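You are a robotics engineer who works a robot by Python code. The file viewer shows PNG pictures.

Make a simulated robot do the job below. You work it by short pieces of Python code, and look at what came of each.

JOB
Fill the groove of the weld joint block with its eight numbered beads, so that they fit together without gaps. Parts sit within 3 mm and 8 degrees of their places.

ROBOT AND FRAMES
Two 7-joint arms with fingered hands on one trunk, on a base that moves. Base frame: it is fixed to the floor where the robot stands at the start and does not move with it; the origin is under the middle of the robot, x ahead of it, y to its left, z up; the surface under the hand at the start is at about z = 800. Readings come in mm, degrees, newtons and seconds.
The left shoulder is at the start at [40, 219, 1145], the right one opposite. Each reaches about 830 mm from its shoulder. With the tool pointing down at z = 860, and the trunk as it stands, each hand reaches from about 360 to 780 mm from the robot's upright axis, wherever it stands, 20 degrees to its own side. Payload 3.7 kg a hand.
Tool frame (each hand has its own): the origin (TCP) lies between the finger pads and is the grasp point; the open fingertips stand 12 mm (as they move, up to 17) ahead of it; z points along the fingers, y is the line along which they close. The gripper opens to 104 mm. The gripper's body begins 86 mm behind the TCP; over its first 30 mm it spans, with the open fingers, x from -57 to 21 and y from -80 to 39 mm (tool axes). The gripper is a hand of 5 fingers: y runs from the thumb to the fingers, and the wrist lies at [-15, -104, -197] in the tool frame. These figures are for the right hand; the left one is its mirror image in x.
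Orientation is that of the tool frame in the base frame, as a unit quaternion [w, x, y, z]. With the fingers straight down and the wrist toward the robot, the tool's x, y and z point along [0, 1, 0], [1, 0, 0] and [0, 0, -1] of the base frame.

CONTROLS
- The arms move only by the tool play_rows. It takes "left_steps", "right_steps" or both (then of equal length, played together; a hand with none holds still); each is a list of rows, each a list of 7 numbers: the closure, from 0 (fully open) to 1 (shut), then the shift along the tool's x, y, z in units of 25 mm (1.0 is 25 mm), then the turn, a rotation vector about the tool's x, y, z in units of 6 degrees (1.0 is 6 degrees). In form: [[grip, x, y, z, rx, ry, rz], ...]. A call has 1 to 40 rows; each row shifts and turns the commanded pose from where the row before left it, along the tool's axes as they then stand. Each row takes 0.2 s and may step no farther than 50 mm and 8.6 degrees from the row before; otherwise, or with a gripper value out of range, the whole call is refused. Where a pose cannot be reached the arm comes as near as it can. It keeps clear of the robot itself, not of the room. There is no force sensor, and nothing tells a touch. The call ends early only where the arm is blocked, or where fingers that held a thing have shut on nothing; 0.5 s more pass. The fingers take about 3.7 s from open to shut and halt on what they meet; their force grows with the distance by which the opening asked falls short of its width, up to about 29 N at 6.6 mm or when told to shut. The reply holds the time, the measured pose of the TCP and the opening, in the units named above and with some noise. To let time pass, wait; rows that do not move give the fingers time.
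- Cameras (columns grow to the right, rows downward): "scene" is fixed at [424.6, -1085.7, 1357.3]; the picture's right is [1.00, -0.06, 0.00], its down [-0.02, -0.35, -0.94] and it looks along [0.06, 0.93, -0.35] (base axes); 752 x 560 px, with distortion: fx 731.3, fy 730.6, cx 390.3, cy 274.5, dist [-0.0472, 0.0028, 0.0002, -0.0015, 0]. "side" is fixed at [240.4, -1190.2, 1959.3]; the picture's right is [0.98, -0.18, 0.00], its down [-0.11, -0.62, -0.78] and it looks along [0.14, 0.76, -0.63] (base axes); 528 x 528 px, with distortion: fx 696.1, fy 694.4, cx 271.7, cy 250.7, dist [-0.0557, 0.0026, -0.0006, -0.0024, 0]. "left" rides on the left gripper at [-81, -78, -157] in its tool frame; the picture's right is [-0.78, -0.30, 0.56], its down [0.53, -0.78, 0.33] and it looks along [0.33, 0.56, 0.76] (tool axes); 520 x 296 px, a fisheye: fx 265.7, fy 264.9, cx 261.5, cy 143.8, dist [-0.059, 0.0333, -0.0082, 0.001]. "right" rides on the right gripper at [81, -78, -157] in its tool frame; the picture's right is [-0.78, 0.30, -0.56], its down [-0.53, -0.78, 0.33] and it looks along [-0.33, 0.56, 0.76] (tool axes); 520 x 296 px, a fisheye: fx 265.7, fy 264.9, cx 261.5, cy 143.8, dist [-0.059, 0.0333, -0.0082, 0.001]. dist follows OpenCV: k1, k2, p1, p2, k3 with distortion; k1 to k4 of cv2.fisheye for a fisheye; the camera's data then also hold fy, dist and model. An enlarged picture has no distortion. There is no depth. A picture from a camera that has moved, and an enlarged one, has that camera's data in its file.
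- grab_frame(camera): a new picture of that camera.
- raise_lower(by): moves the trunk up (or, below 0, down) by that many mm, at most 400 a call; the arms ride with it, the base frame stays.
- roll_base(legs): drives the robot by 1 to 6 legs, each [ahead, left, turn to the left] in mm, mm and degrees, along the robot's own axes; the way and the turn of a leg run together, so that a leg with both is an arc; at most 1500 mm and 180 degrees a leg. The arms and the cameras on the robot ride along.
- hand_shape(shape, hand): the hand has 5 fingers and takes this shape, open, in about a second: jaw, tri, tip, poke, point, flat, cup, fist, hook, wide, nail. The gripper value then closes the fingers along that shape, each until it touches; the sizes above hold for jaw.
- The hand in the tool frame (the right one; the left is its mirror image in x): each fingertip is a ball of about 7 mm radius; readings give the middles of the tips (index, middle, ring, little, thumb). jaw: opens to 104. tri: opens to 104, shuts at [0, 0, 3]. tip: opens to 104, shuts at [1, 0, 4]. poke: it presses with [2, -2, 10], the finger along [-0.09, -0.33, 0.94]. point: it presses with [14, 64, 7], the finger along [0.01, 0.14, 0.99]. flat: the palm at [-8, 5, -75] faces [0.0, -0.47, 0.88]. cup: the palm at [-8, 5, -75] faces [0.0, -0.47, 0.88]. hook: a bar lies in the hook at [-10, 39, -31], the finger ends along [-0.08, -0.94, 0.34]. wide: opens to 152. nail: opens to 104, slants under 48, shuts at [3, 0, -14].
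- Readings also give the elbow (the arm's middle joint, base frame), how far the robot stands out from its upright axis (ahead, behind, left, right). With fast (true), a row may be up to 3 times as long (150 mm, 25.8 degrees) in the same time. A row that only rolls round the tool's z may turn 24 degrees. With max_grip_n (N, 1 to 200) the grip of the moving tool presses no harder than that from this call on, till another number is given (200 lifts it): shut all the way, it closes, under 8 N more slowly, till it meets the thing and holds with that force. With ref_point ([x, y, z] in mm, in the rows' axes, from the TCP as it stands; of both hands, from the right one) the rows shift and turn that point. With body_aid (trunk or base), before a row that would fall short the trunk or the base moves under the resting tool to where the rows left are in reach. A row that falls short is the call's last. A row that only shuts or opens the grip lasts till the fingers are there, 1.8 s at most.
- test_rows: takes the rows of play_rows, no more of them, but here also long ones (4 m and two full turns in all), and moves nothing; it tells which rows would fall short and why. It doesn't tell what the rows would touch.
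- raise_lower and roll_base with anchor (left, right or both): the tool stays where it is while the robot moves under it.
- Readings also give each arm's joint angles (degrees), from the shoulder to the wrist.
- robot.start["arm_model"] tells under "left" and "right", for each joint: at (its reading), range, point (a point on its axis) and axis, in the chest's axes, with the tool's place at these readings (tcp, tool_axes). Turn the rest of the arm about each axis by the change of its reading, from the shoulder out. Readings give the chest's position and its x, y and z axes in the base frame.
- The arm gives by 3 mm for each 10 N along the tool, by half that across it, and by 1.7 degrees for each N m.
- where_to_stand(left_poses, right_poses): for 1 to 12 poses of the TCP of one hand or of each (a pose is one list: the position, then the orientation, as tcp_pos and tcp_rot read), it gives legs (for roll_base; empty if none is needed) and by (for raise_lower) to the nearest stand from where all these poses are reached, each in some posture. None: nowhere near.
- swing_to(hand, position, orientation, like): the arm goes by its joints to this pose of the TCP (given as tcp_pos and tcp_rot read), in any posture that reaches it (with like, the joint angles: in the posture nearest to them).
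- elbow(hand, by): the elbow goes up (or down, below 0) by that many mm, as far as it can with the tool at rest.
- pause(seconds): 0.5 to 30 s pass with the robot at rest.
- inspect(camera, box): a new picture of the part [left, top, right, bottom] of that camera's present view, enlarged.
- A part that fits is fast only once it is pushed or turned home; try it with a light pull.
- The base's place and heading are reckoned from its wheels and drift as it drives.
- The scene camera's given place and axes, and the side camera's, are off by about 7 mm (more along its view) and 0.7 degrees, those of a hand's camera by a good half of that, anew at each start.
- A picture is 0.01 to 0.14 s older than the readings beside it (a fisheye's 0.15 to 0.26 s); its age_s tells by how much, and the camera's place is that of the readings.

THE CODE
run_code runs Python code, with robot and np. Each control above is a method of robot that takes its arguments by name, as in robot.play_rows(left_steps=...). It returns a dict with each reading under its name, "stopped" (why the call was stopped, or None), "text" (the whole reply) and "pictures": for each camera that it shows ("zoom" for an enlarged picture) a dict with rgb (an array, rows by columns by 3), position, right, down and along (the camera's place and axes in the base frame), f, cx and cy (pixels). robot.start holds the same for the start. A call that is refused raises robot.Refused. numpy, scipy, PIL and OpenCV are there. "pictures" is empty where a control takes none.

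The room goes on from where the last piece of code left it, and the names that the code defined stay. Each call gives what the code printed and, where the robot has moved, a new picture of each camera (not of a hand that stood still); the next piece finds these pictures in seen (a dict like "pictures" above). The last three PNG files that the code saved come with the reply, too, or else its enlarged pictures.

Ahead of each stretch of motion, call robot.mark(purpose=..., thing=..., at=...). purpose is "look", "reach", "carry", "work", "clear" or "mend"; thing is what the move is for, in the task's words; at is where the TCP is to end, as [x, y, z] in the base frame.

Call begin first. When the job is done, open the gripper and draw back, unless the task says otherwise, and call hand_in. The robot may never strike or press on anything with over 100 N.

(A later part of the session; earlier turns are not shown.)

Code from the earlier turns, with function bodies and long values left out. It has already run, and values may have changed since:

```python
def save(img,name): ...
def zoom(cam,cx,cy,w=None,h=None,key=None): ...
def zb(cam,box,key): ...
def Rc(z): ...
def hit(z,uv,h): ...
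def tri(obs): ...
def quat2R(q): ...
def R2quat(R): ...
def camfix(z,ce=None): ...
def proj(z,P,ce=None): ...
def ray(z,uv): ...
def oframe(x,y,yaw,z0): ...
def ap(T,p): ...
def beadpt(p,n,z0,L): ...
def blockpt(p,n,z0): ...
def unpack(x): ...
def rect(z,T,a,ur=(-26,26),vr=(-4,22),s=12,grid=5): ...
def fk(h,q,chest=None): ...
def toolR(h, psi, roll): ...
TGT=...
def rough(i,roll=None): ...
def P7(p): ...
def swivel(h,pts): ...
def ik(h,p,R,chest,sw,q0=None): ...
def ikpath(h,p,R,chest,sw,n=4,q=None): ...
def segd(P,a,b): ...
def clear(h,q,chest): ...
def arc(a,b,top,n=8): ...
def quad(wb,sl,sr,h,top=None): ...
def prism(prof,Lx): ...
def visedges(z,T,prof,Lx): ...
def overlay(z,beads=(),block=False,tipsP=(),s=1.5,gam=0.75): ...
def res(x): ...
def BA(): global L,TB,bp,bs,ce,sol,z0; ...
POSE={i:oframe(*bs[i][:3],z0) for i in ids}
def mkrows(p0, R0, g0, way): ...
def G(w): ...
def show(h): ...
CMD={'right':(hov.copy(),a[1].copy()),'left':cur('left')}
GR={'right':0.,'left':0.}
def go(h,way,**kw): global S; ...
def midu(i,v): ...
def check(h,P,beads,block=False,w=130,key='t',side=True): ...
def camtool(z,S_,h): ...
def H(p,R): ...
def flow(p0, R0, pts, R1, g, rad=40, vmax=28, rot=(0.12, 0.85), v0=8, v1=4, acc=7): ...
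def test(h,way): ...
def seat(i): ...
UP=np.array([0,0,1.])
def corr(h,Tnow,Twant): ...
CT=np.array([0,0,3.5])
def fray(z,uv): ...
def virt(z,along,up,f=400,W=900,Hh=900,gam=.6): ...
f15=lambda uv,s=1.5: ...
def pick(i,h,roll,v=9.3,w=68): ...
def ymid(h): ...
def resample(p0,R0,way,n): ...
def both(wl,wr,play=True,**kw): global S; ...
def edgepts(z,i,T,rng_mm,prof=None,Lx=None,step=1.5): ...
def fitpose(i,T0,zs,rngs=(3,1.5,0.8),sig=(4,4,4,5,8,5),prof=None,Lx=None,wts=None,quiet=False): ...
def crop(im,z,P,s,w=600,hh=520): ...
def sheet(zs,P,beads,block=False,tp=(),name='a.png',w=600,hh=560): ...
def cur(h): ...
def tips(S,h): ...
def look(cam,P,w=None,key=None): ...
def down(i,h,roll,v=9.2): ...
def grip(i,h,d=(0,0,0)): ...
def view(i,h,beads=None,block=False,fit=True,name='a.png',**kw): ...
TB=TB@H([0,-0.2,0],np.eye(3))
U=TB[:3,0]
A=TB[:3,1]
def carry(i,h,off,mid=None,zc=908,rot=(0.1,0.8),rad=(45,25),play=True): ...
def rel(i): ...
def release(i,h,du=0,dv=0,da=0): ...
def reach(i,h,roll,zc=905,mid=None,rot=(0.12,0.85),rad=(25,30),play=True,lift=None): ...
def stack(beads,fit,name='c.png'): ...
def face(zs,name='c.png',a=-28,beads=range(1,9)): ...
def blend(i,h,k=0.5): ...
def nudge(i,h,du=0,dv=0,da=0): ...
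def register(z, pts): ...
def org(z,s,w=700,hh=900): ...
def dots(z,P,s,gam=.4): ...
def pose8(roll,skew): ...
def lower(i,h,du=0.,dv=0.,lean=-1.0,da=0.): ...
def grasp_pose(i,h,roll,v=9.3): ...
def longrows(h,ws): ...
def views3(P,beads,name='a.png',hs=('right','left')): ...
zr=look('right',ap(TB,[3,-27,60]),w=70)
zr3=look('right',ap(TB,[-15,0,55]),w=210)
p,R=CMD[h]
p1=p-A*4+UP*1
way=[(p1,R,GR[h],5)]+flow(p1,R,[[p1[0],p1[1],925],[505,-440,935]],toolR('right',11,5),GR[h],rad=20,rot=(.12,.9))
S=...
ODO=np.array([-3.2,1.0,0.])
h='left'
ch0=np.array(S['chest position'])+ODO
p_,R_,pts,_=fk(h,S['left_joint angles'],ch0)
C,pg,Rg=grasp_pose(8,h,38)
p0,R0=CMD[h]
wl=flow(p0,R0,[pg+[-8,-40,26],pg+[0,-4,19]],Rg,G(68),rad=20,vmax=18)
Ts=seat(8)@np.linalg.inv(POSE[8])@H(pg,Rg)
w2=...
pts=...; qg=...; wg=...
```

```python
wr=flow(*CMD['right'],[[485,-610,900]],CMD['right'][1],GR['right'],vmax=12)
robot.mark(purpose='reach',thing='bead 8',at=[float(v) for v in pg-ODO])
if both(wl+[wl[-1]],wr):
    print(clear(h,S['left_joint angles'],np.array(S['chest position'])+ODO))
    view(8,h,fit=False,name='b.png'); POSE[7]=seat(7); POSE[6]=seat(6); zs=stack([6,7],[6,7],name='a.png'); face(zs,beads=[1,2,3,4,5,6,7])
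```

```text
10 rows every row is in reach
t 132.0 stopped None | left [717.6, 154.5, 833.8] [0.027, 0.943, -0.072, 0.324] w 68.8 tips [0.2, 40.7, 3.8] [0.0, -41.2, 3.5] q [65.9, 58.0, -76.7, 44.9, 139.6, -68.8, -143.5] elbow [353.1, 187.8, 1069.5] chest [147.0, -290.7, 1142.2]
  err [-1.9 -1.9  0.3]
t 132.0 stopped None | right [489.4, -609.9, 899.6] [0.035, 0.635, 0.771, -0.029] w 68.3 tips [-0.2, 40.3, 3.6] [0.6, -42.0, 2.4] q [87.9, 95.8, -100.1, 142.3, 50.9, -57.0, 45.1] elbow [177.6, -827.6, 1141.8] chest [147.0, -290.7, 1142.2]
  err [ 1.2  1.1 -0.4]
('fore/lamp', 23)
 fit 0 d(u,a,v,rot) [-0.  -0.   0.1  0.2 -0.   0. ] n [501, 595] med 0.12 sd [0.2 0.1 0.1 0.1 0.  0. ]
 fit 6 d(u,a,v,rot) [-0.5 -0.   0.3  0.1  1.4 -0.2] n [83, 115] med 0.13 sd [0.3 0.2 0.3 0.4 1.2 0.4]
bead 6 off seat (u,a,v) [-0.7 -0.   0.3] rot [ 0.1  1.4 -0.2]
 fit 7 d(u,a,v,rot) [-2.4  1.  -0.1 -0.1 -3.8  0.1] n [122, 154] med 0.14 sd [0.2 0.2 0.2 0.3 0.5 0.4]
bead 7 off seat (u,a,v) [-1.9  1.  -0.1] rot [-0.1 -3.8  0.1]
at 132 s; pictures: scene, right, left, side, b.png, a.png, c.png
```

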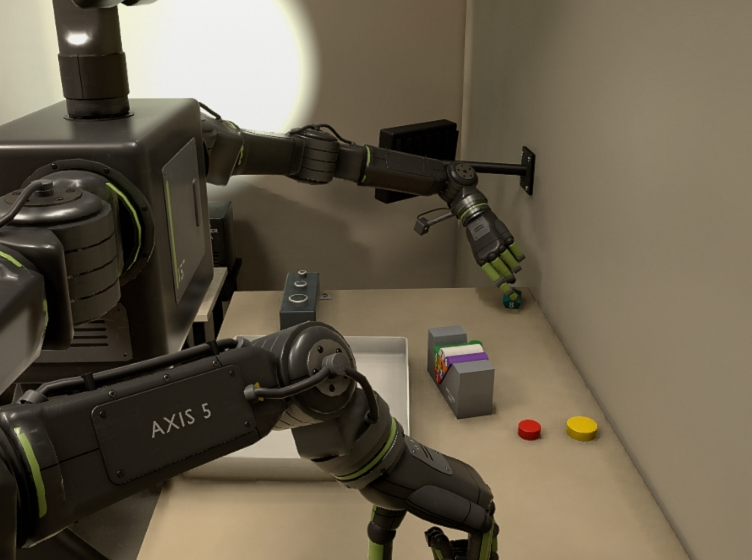

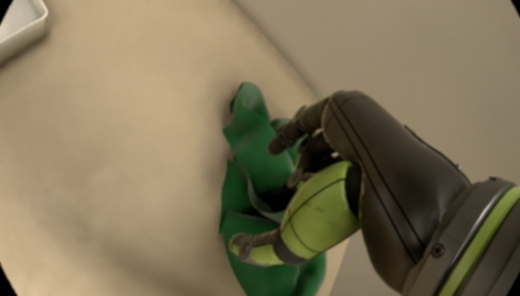

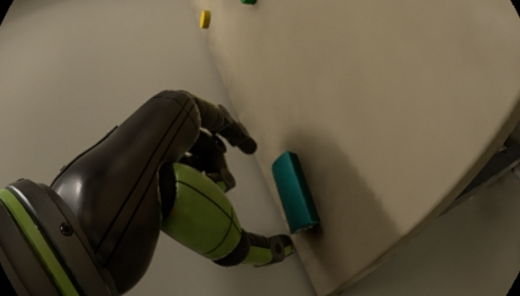

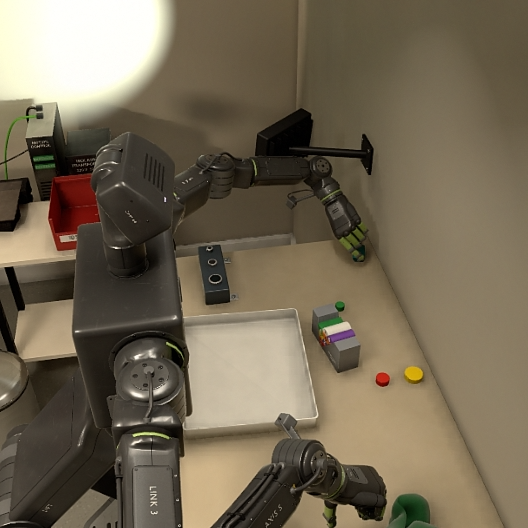

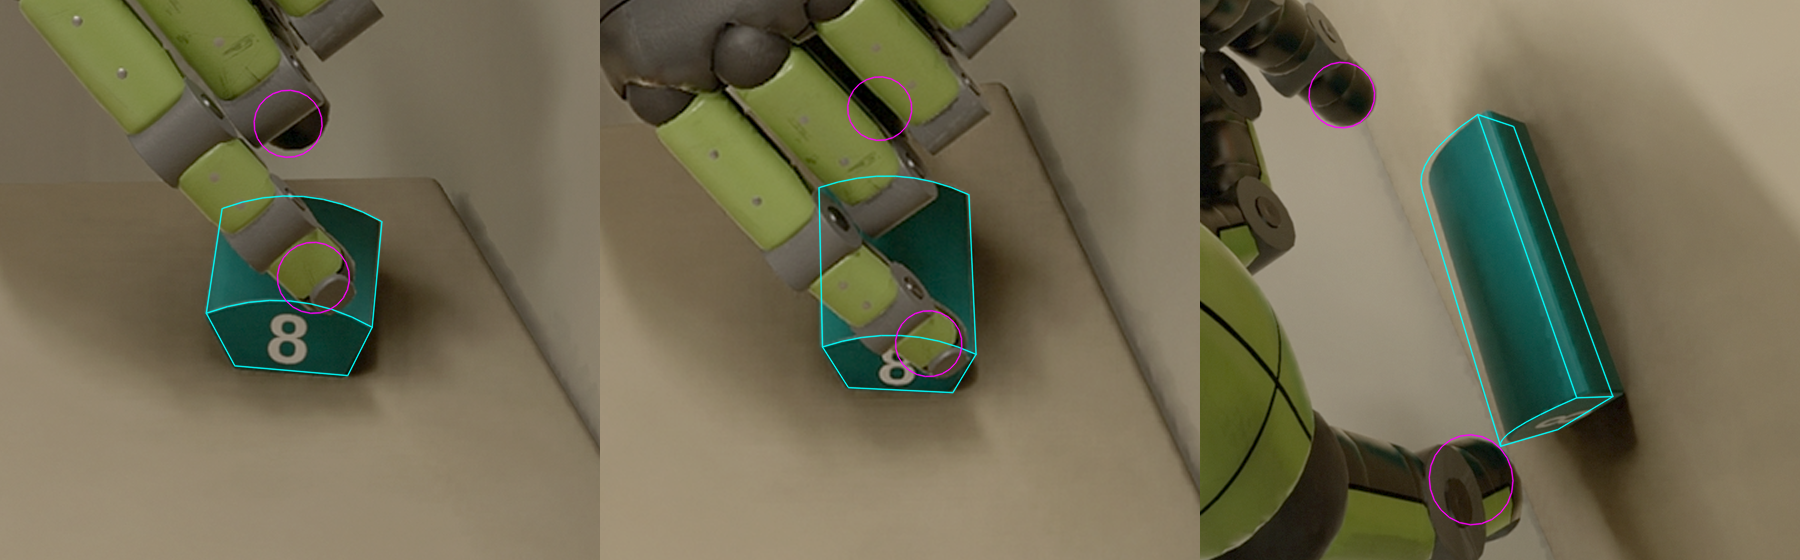

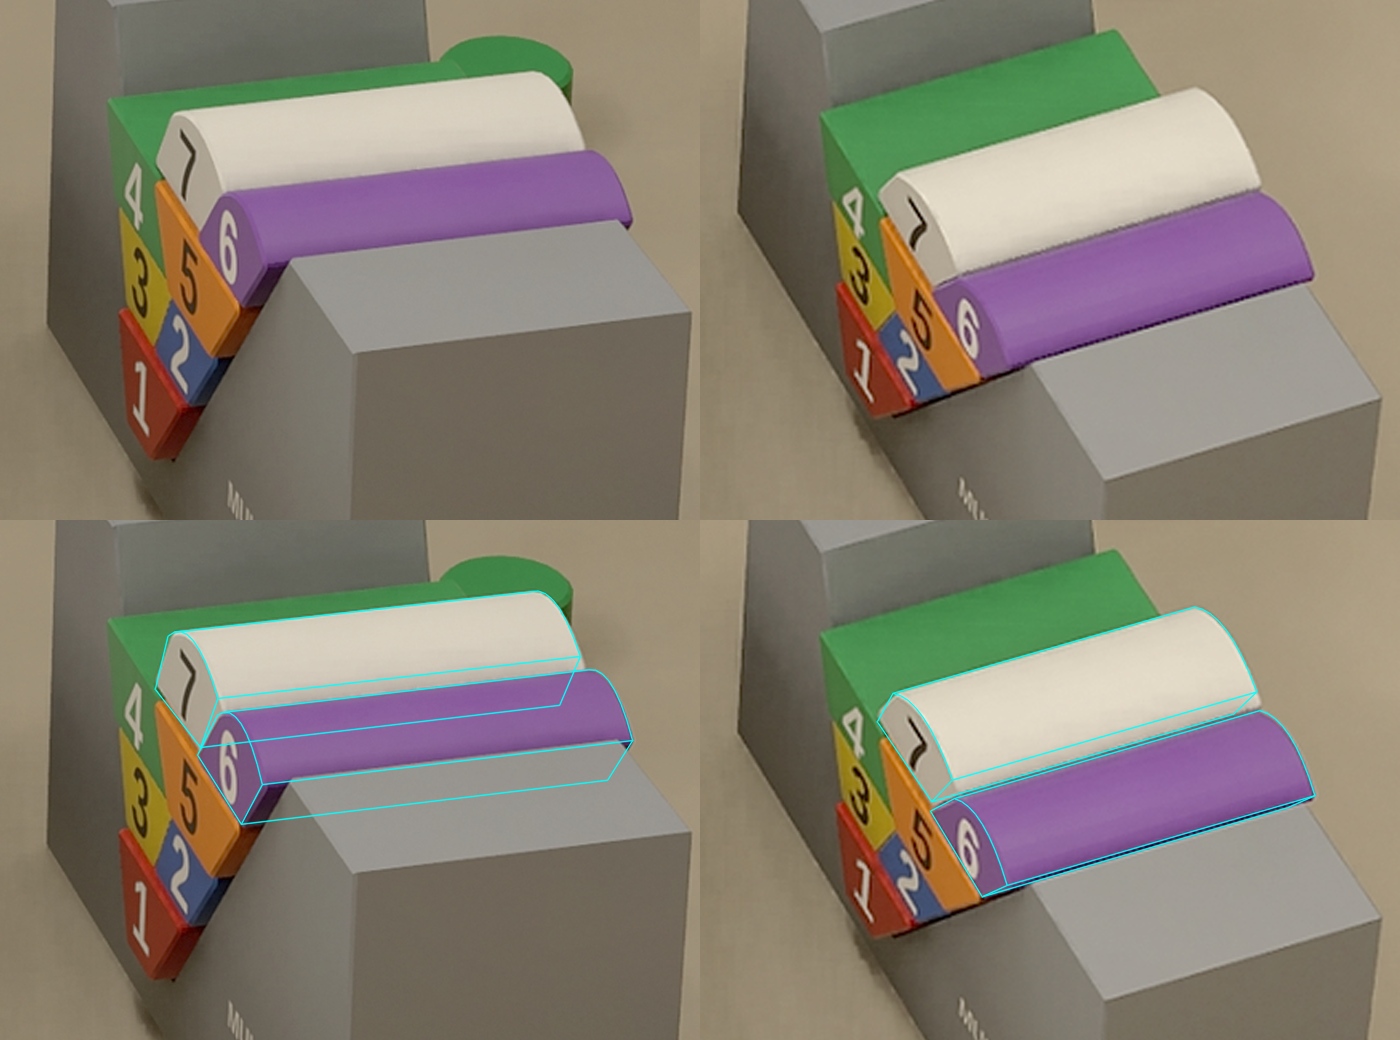

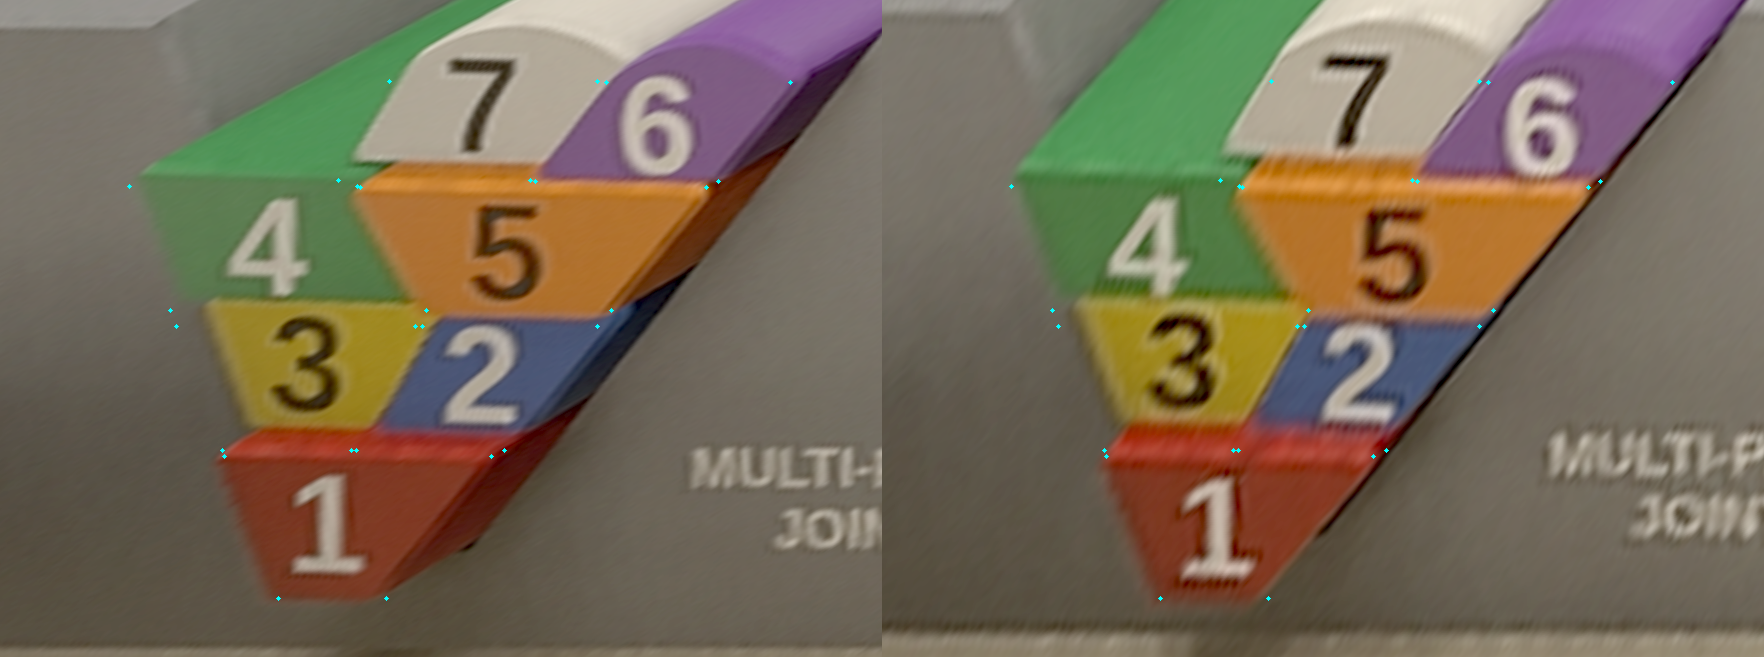

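```python
ODO=np.array([-2.4,1.0,0.]); CMD[h]=(CMD[h][0]+[0.8,0,0],CMD[h][1]); TGT[8]=(-24.0,58.2,1); TGT[7]=(-1.0,58.0,0)
C,pg,Rg=grasp_pose(8,h,38,9.2); e=(cur(h)[0]-CMD[h][0])*[.6,.6,.2]; pt=pg-e
go(h,[(pt+UP*11,Rg,GR[h],10),(pt+UP*3,Rg,GR[h],9),(pt,Rg,GR[h],3.1)])
e=cur(h)[0]+cur(h)[1]@CT-C; print('contact err (u,a,v)',POSE[8][:3,:3].T@e)
if np.linalg.norm(e)<3.5:
    grip(8,h,-e*[.5,.5,.6] if (e[2]>1.5 or np.linalg.norm(e[:2])>2.5) else (0,0,0)); view(8,h,fit=False,name='b.png')
    if 46<S[h+'_width']<54:
        p0=CMD[h][0]
        if carry(8,h,(2,22),mid=[p0+[0,-3,18],p0+[-25,-110,70],[625,-50,918]],zc=918,rot=(0.27,0.92),rad=(9,40,40,14)):
            zs=view(8,h,[8],False,sig=(2,2,2,1.5,1.5,3)); rel(8)
```

```text
t 132.9 stopped None | left [720.0, 162.5, 814.8] [0.028, 0.943, -0.072, 0.323] w 68.8 tips [0.2, 40.7, 3.8] [0.0, -41.2, 3.5] q [64.1, 55.1, -75.6, 38.8, 140.1, -70.5, -147.2] elbow [363.8, 178.8, 1061.9] chest [147.0, -290.7, 1142.2]
  err [0.1 1.  0.4] [-0.3  0.2 -0.1] tips [713.8 122.9 812.2] [726.1 203.9 811.8]
contact err (u,a,v) [0.7 2.3 0.4]
t 134.4 stopped None | left [720.0, 162.9, 815.2] [0.027, 0.943, -0.072, 0.324] w 50.4 tips [0.0, 31.6, 4.3] [0.8, -33.5, 3.5] q [64.1, 55.2, -75.6, 38.9, 140.1, -70.4, -147.1] elbow [367.3, 175.8, 1061.2] chest [147.0, -290.8, 1142.2]
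  err [0.1 1.4 0.8] [-0.2  0.1 -0.1] tips [715.4 132.3 811.9] [725.5 196.6 812.8]
bead in tool [-6.2  2.7 11.4] contact in bead [-0.3  2.7 10. ]
25 rows: every row is in reach
t 140.5 stopped None | left [571.1, -133.8, 894.1] [-0.261, 0.562, 0.76, 0.197] w 50.2 tips [-0.8, 32.3, 4.2] [-0.6, -33.7, 3.2] q [98.6, 16.2, -115.7, 110.6, 63.9, -110.1, 97.5] elbow [493.9, -2.5, 1182.7] chest [146.9, -292.8, 1142.5]
  err [-1.5 -1.7 -1.3] [ 0.2 -0.  -0.1] tips [ 599.1 -121.5  890.5] [ 536.  -141.2  891. ]
 fit 8 d(u,a,v,rot) [-0.  -0.4  0.2 -0.2 -0.4  1.2] n [46, 0] med 0.06 sd [1.7 0.7 0.9 0.8 0.6 1.5]
bead 8 off seat (u,a,v) [ 3.3 -1.3 20.9] rot [0.3 0.6 1.1]
at 141 s; pictures: scene, left, side, b.png, a.png
```

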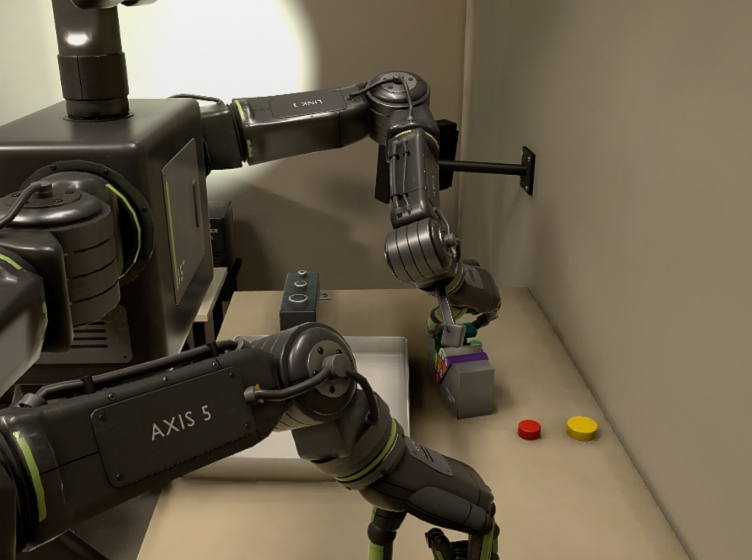

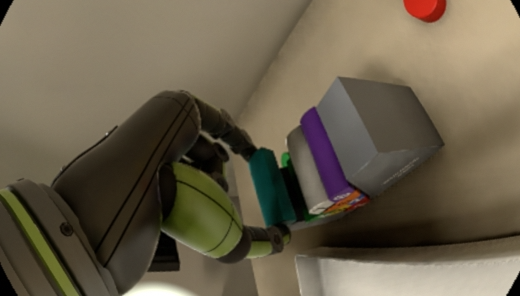

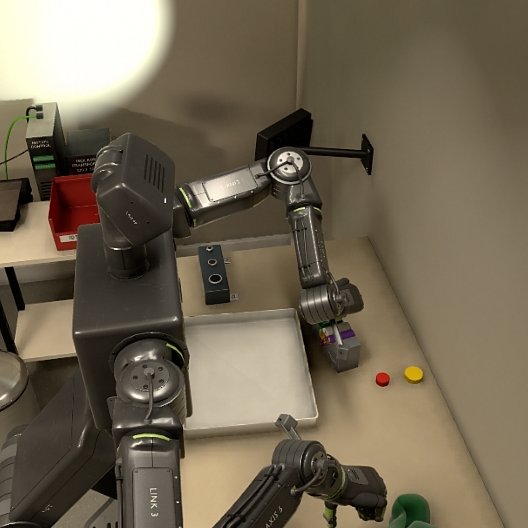

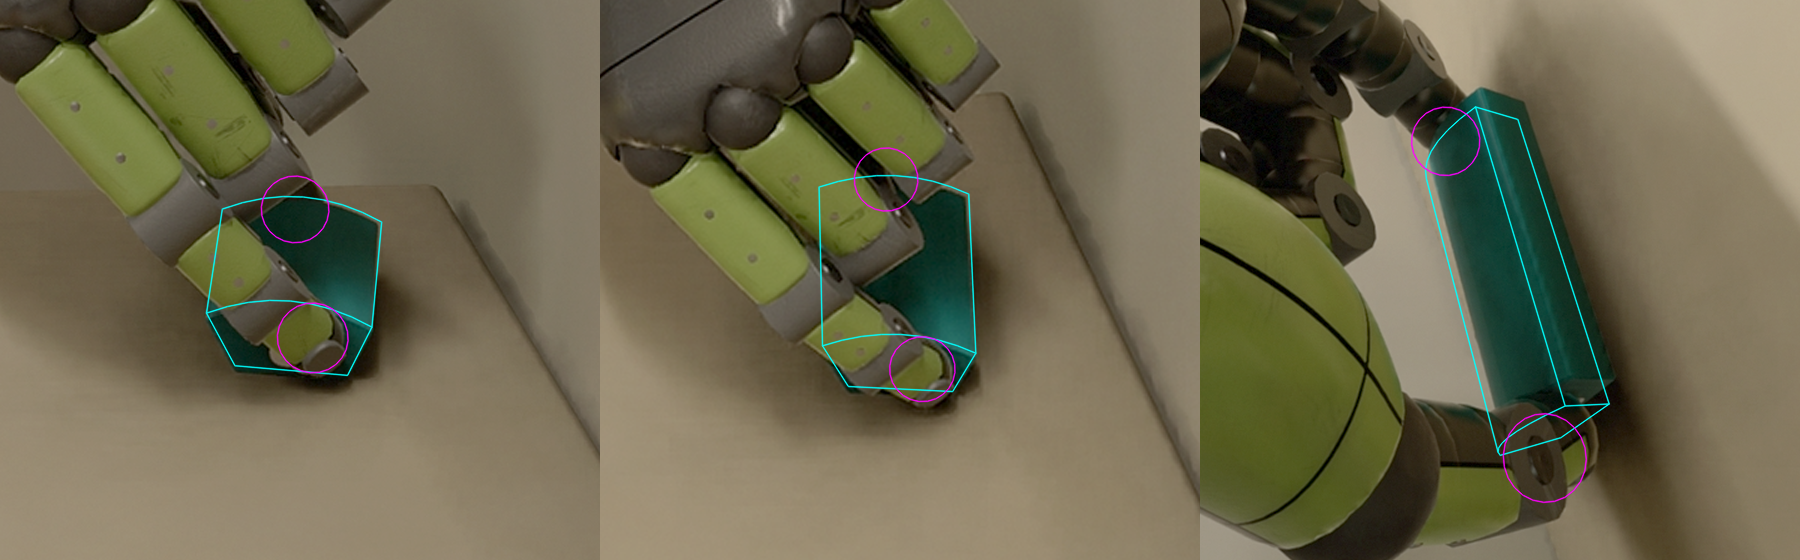

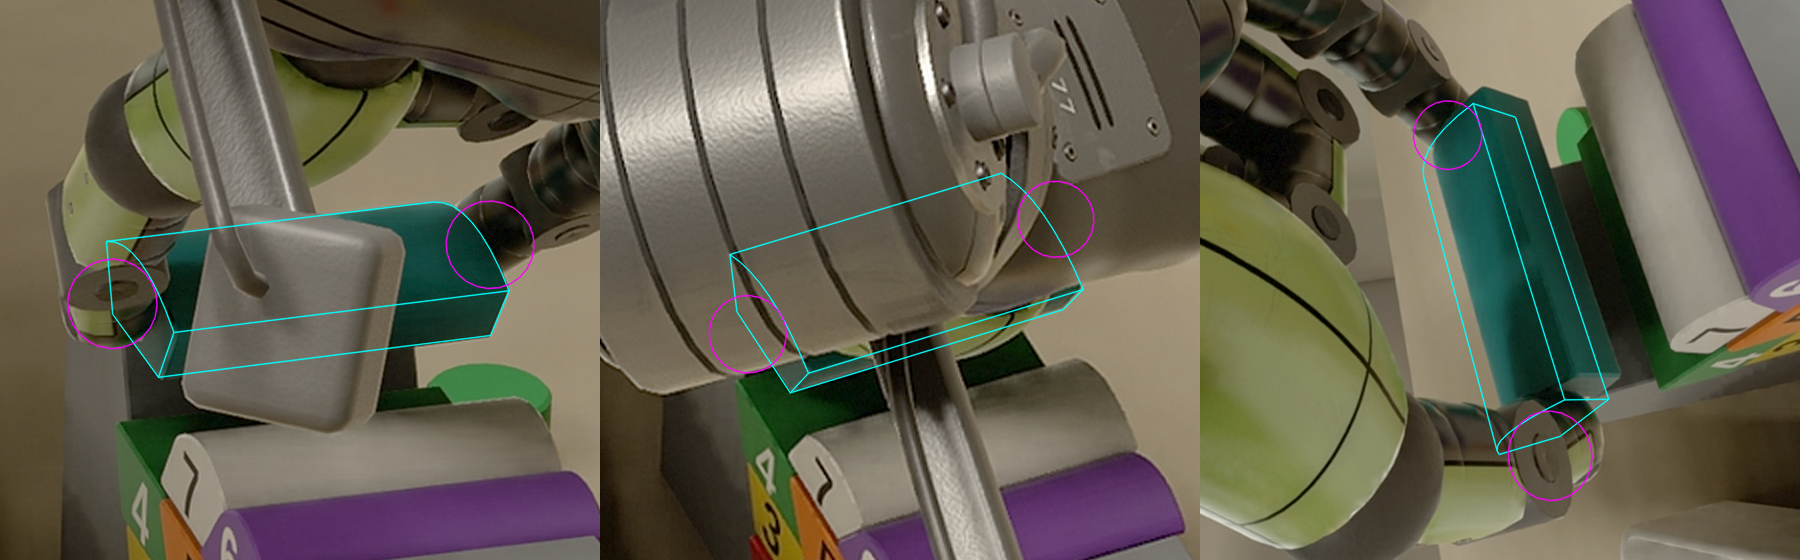

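```python
blend(8,h,0.4); lower(8,h,du=0.,dv=-0.8,lean=0.3)
zs=view(8,h,[8],False,rngs=(2,1.2,.8),sig=(1,2,1,1,1,1)); rel(8)
sheet(zs,POSE[8][:3,3]+UP*8,[],name='b.png')
```

```text
t 142.0 stopped None | left [571.8, -130.3, 872.7] [-0.258, 0.564, 0.759, 0.195] w 50.1 tips [-0.8, 32.3, 4.2] [-0.2, -35.0, 3.3] q [98.8, 15.0, -120.2, 109.8, 63.7, -105.8, 99.8] elbow [494.6, -5.1, 1179.1] chest [147.7, -293.4, 1143.4]
  err [-1.  -1.2 -0.6] [ 0.2 -0.2  0.1] tips [ 599.8 -118.2  869.1] [ 535.4 -137.6  869.8]
bead 8 off seat (u,a,v) [ 0.1  0.  -0.5] rot [ 0.1 -0.   0.2]
 fit 8 d(u,a,v,rot) [ 0.1  0.3  1.6  0.2 -0.1  0.1] n [34, 0] med 0.03 sd [1.  0.5 0.6 0.6 1.  0.9]
bead 8 off seat (u,a,v) [-0.  -0.3  1. ] rot [-0.1  0.   0.3]
at 142 s; pictures: scene, left, side, a.png, b.png
```

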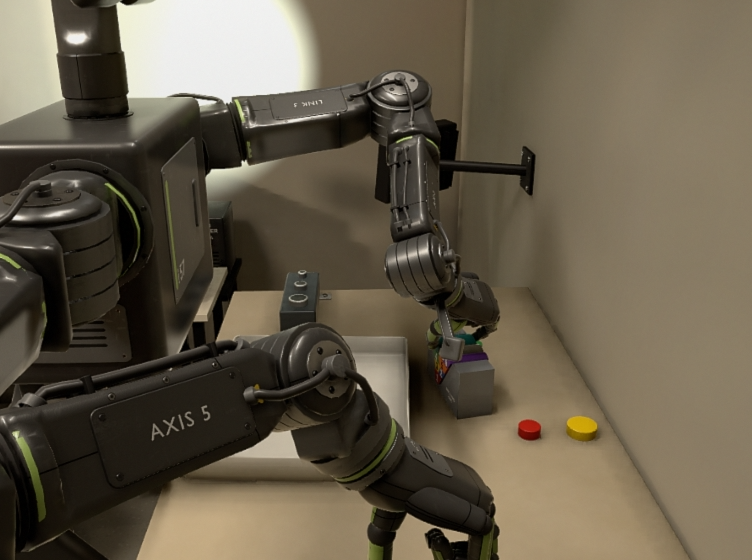

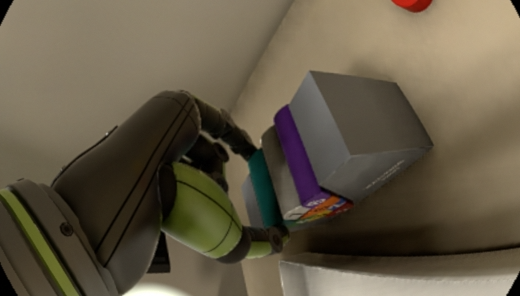

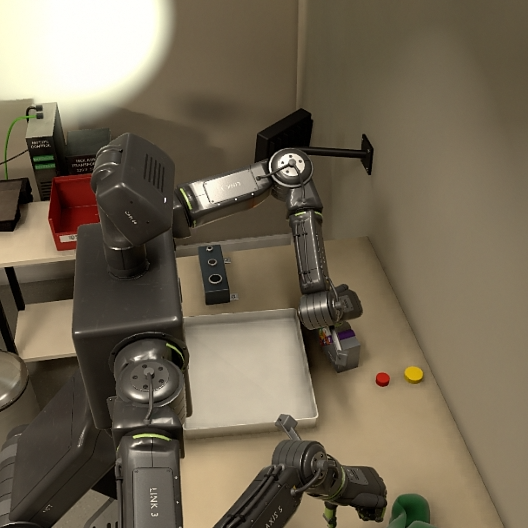

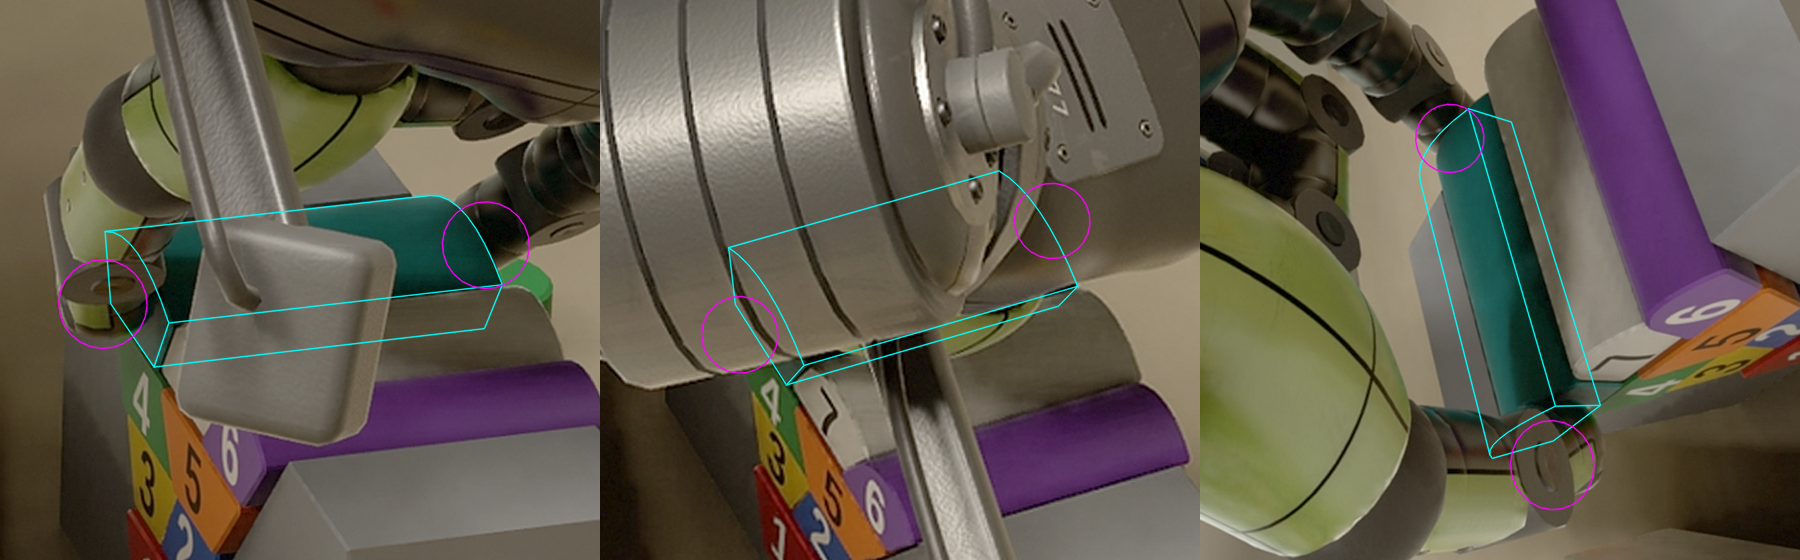

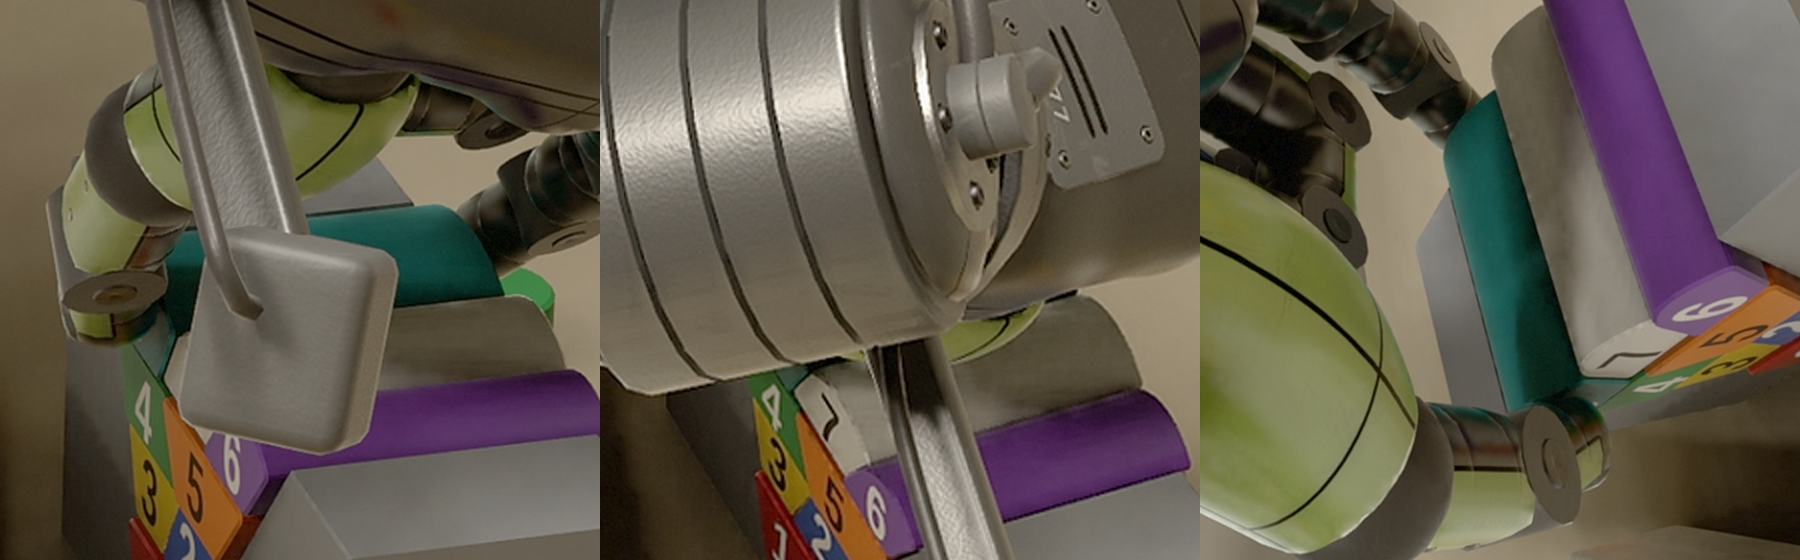

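```python
nudge(8,h,du=-0.2,dv=-1.6,da=0.2)
POSE[8]=seat(8); zs=view(8,h,[8],False,rngs=(2,1.2,.8),sig=(.5,2,1,1,1,1)); rel(8)
release(8,h)
zs=view(8,h,[8],False,rngs=(2,1.2,.8),sig=(.5,2,1,1,1,1)); rel(8)
zl=look('left',ap(TB,[-5,-28,50]),w=95); save(overlay(zl,s=1.8,gam=.5),'b.png')
```

```text
t 142.6 stopped None | left [572.1, -130.4, 872.2] [-0.258, 0.564, 0.76, 0.194] w 50.1 tips [-0.8, 32.3, 4.2] [-0.2, -35.0, 3.3] q [98.7, 15.0, -120.3, 109.7, 63.6, -105.8, 99.7] elbow [494.6, -5.1, 1179.1] chest [147.5, -293.5, 1143.4]
  err [-0.9 -1.6  0.5] [ 0.1 -0.1  0.2] tips [ 600.1 -118.2  868.5] [ 535.7 -137.7  869.3]
bead 8 off seat (u,a,v) [ 0.3  0.3 -1. ] rot [ 0.1 -0.1  0.3]
 fit 8 d(u,a,v,rot) [ 0.   0.1  0.9  0.2 -0.   0.2] n [33, 0] med 0.05 sd [0.5 0.3 0.4 0.6 1.  1. ]
bead 8 off seat (u,a,v) [-0.  -0.2  0.9] rot [-0.2  0.   0.2]
t 143.9 stopped None | left [572.5, -129.0, 869.6] [-0.259, 0.564, 0.76, 0.194] w 69.6 tips [0.0, 40.8, 3.9] [-0.2, -41.5, 2.7] q [98.5, 15.0, -120.4, 109.6, 63.6, -105.7, 99.8] elbow [494.4, -5.3, 1176.7] chest [147.9, -293.7, 1144.0]
  err [-0.5 -0.2 -2.1] [ 0.2 -0.   0.2] tips [ 608.5 -113.9  866.6] [ 529.9 -138.6  867.2]
 fit 8 d(u,a,v,rot) [ 0.   0.1  0.9  0.2 -0.1  0.1] n [27, 0] med 0.05 sd [0.5 0.4 0.4 0.6 1.  0.9]
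bead 8 off seat (u,a,v) [-0.  -0.1  0.9] rot [-0.2  0.1  0.1]
at 144 s; pictures: scene, left, side, a.png, b.png
```

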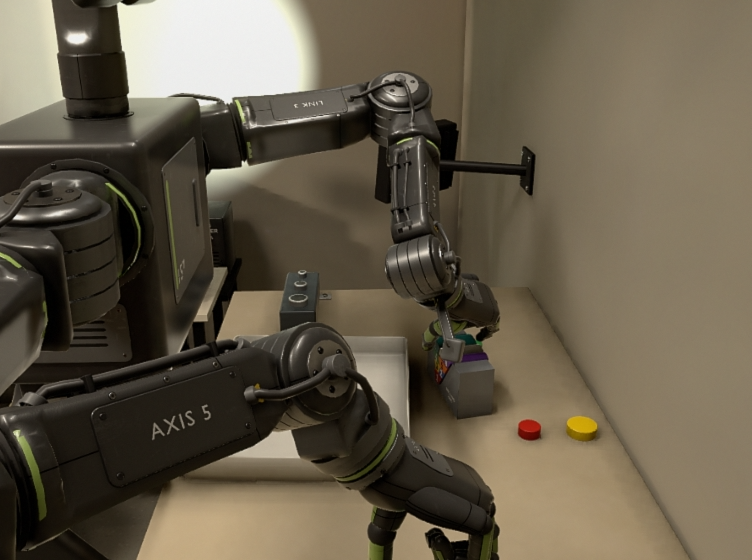

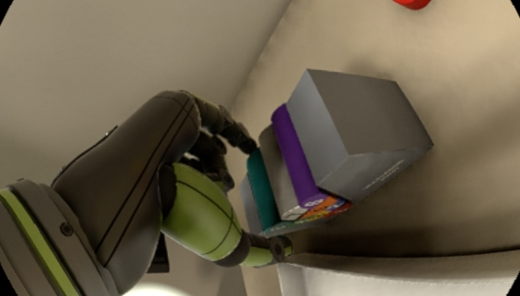

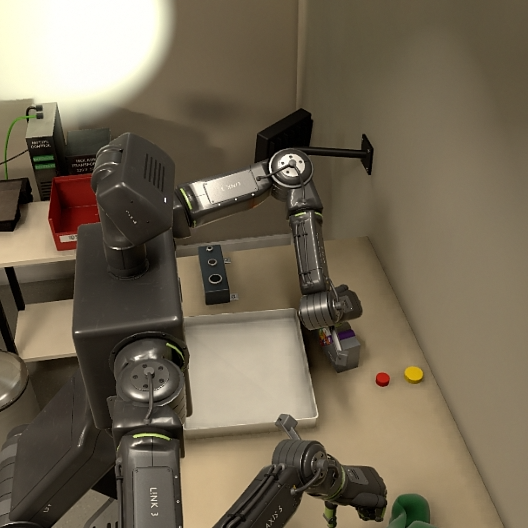

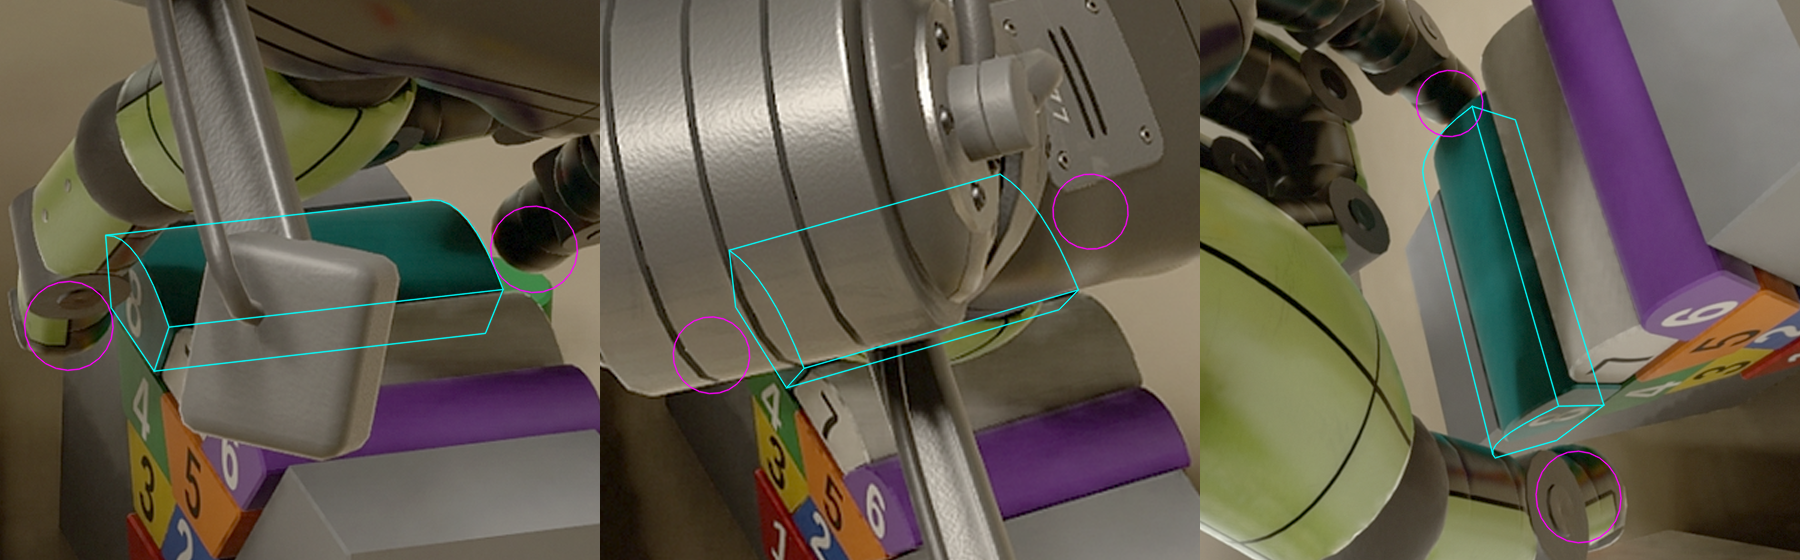

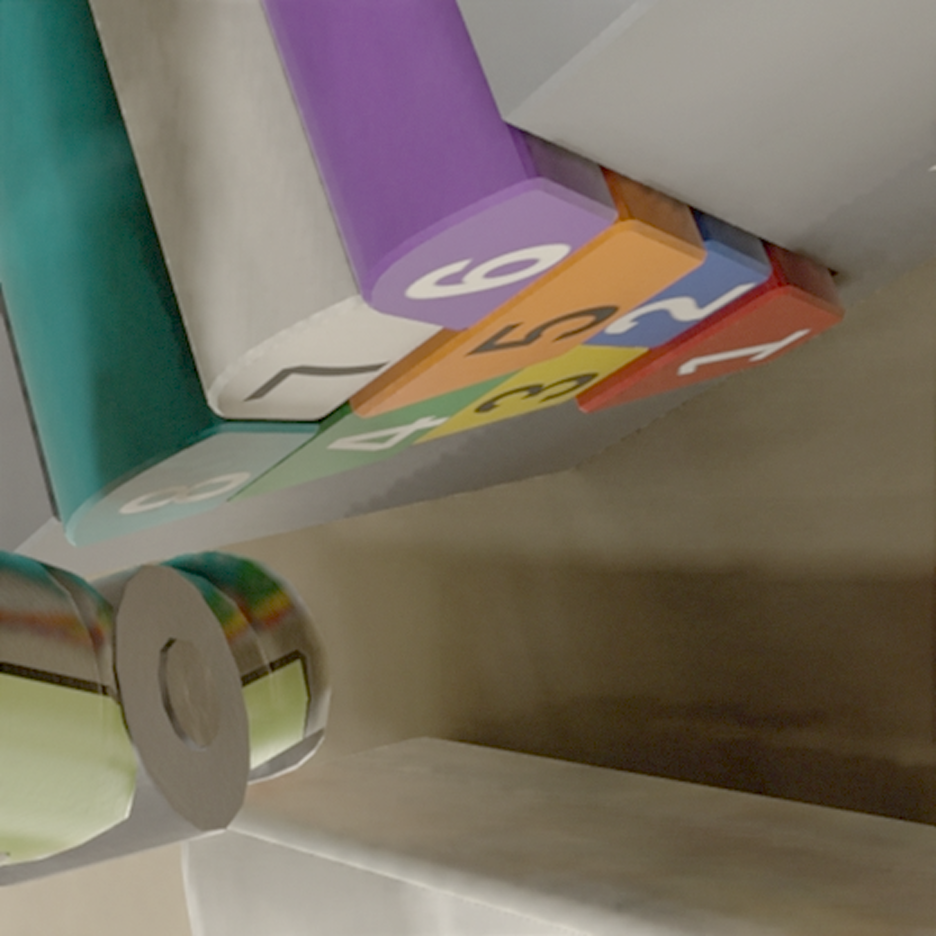

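```python
p0,R0=CMD['left']; wl=flow(p0,R0,[p0+UP*62+U*6,[510,20,945]],toolR('left',0,12),0.0,rad=24,rot=(.2,1))
wl=[(w[0],w[1],G(68) if k<3 else 0.0,w[3]) for k,w in enumerate(wl)]
wr=[(CMD['right'][0],CMD['right'][1],0.0,45)]
robot.mark(purpose='clear',thing='bead 8',at=[512,19,945])
if both(wl+[wl[-1]],wr):
    for i in (6,7,8): POSE[i]=seat(i)
    zs=stack([6,7,8],[6,7,8],name='a.png')
    zl=look('left',ap(TB,[0,-25,45]),w=90); save(overlay(zl,s=1.8,gam=.6),'b.png'); face([zs[0],zl],beads=[])
```

```text
12 rows every row is in reach
t 147.2 stopped None | left [513.3, 19.0, 944.3] [-0.075, 0.702, 0.704, 0.074] w 103.8 tips [0.4, 59.0, 1.9] [0.1, -58.8, 1.9] q [121.9, 80.5, -124.2, 143.2, 52.3, -77.3, 63.5] elbow [245.8, 235.7, 1168.6] chest [145.7, -291.8, 1142.4]
  err [ 0.9  0.  -0.7]
t 147.2 stopped None | right [490.4, -611.5, 899.4] [0.035, 0.634, 0.772, -0.029] w 102.2 tips [0.4, 58.2, 2.4] [-0.4, -60.0, 1.0] q [87.8, 95.6, -100.1, 142.0, 50.9, -56.9, 45.1] elbow [175.8, -826.5, 1138.3] chest [145.7, -291.8, 1142.4]
  err [ 3.  -0.5 -0.6]
 fit 0 d(u,a,v,rot) [-0.  -0.   0.1  0.2 -0.   0. ] n [492, 581] med 0.12 sd [0.2 0.1 0.1 0.1 0.  0. ]
 fit 6 d(u,a,v,rot) [-0.6  0.   0.2  0.1  1.4 -0.2] n [83, 115] med 0.14 sd [0.3 0.2 0.3 0.4 1.2 0.5]
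bead 6 off seat (u,a,v) [-0.7  0.   0.2] rot [ 0.1  1.4 -0.2]
 fit 7 d(u,a,v,rot) [-1.1  1.1 -0.2 -0.  -4.5  0. ] n [122, 153] med 0.15 sd [0.3 0.2 0.2 0.3 0.6 0.4]
bead 7 off seat (u,a,v) [-0.5  1.1 -0.2] rot [-0.  -4.5  0. ]
 fit 8 d(u,a,v,rot) [ 0.1 -0.   0.8  0.2 -0.3  0.2] n [54, 63] med 0.02 sd [0.3 0.2 0.3 0.5 1.1 0.6]
bead 8 off seat (u,a,v) [-0.1 -0.   0.8] rot [-0.2  0.3  0.2]
at 147 s; pictures: scene, right, left, side, a.png, b.png, c.png
```

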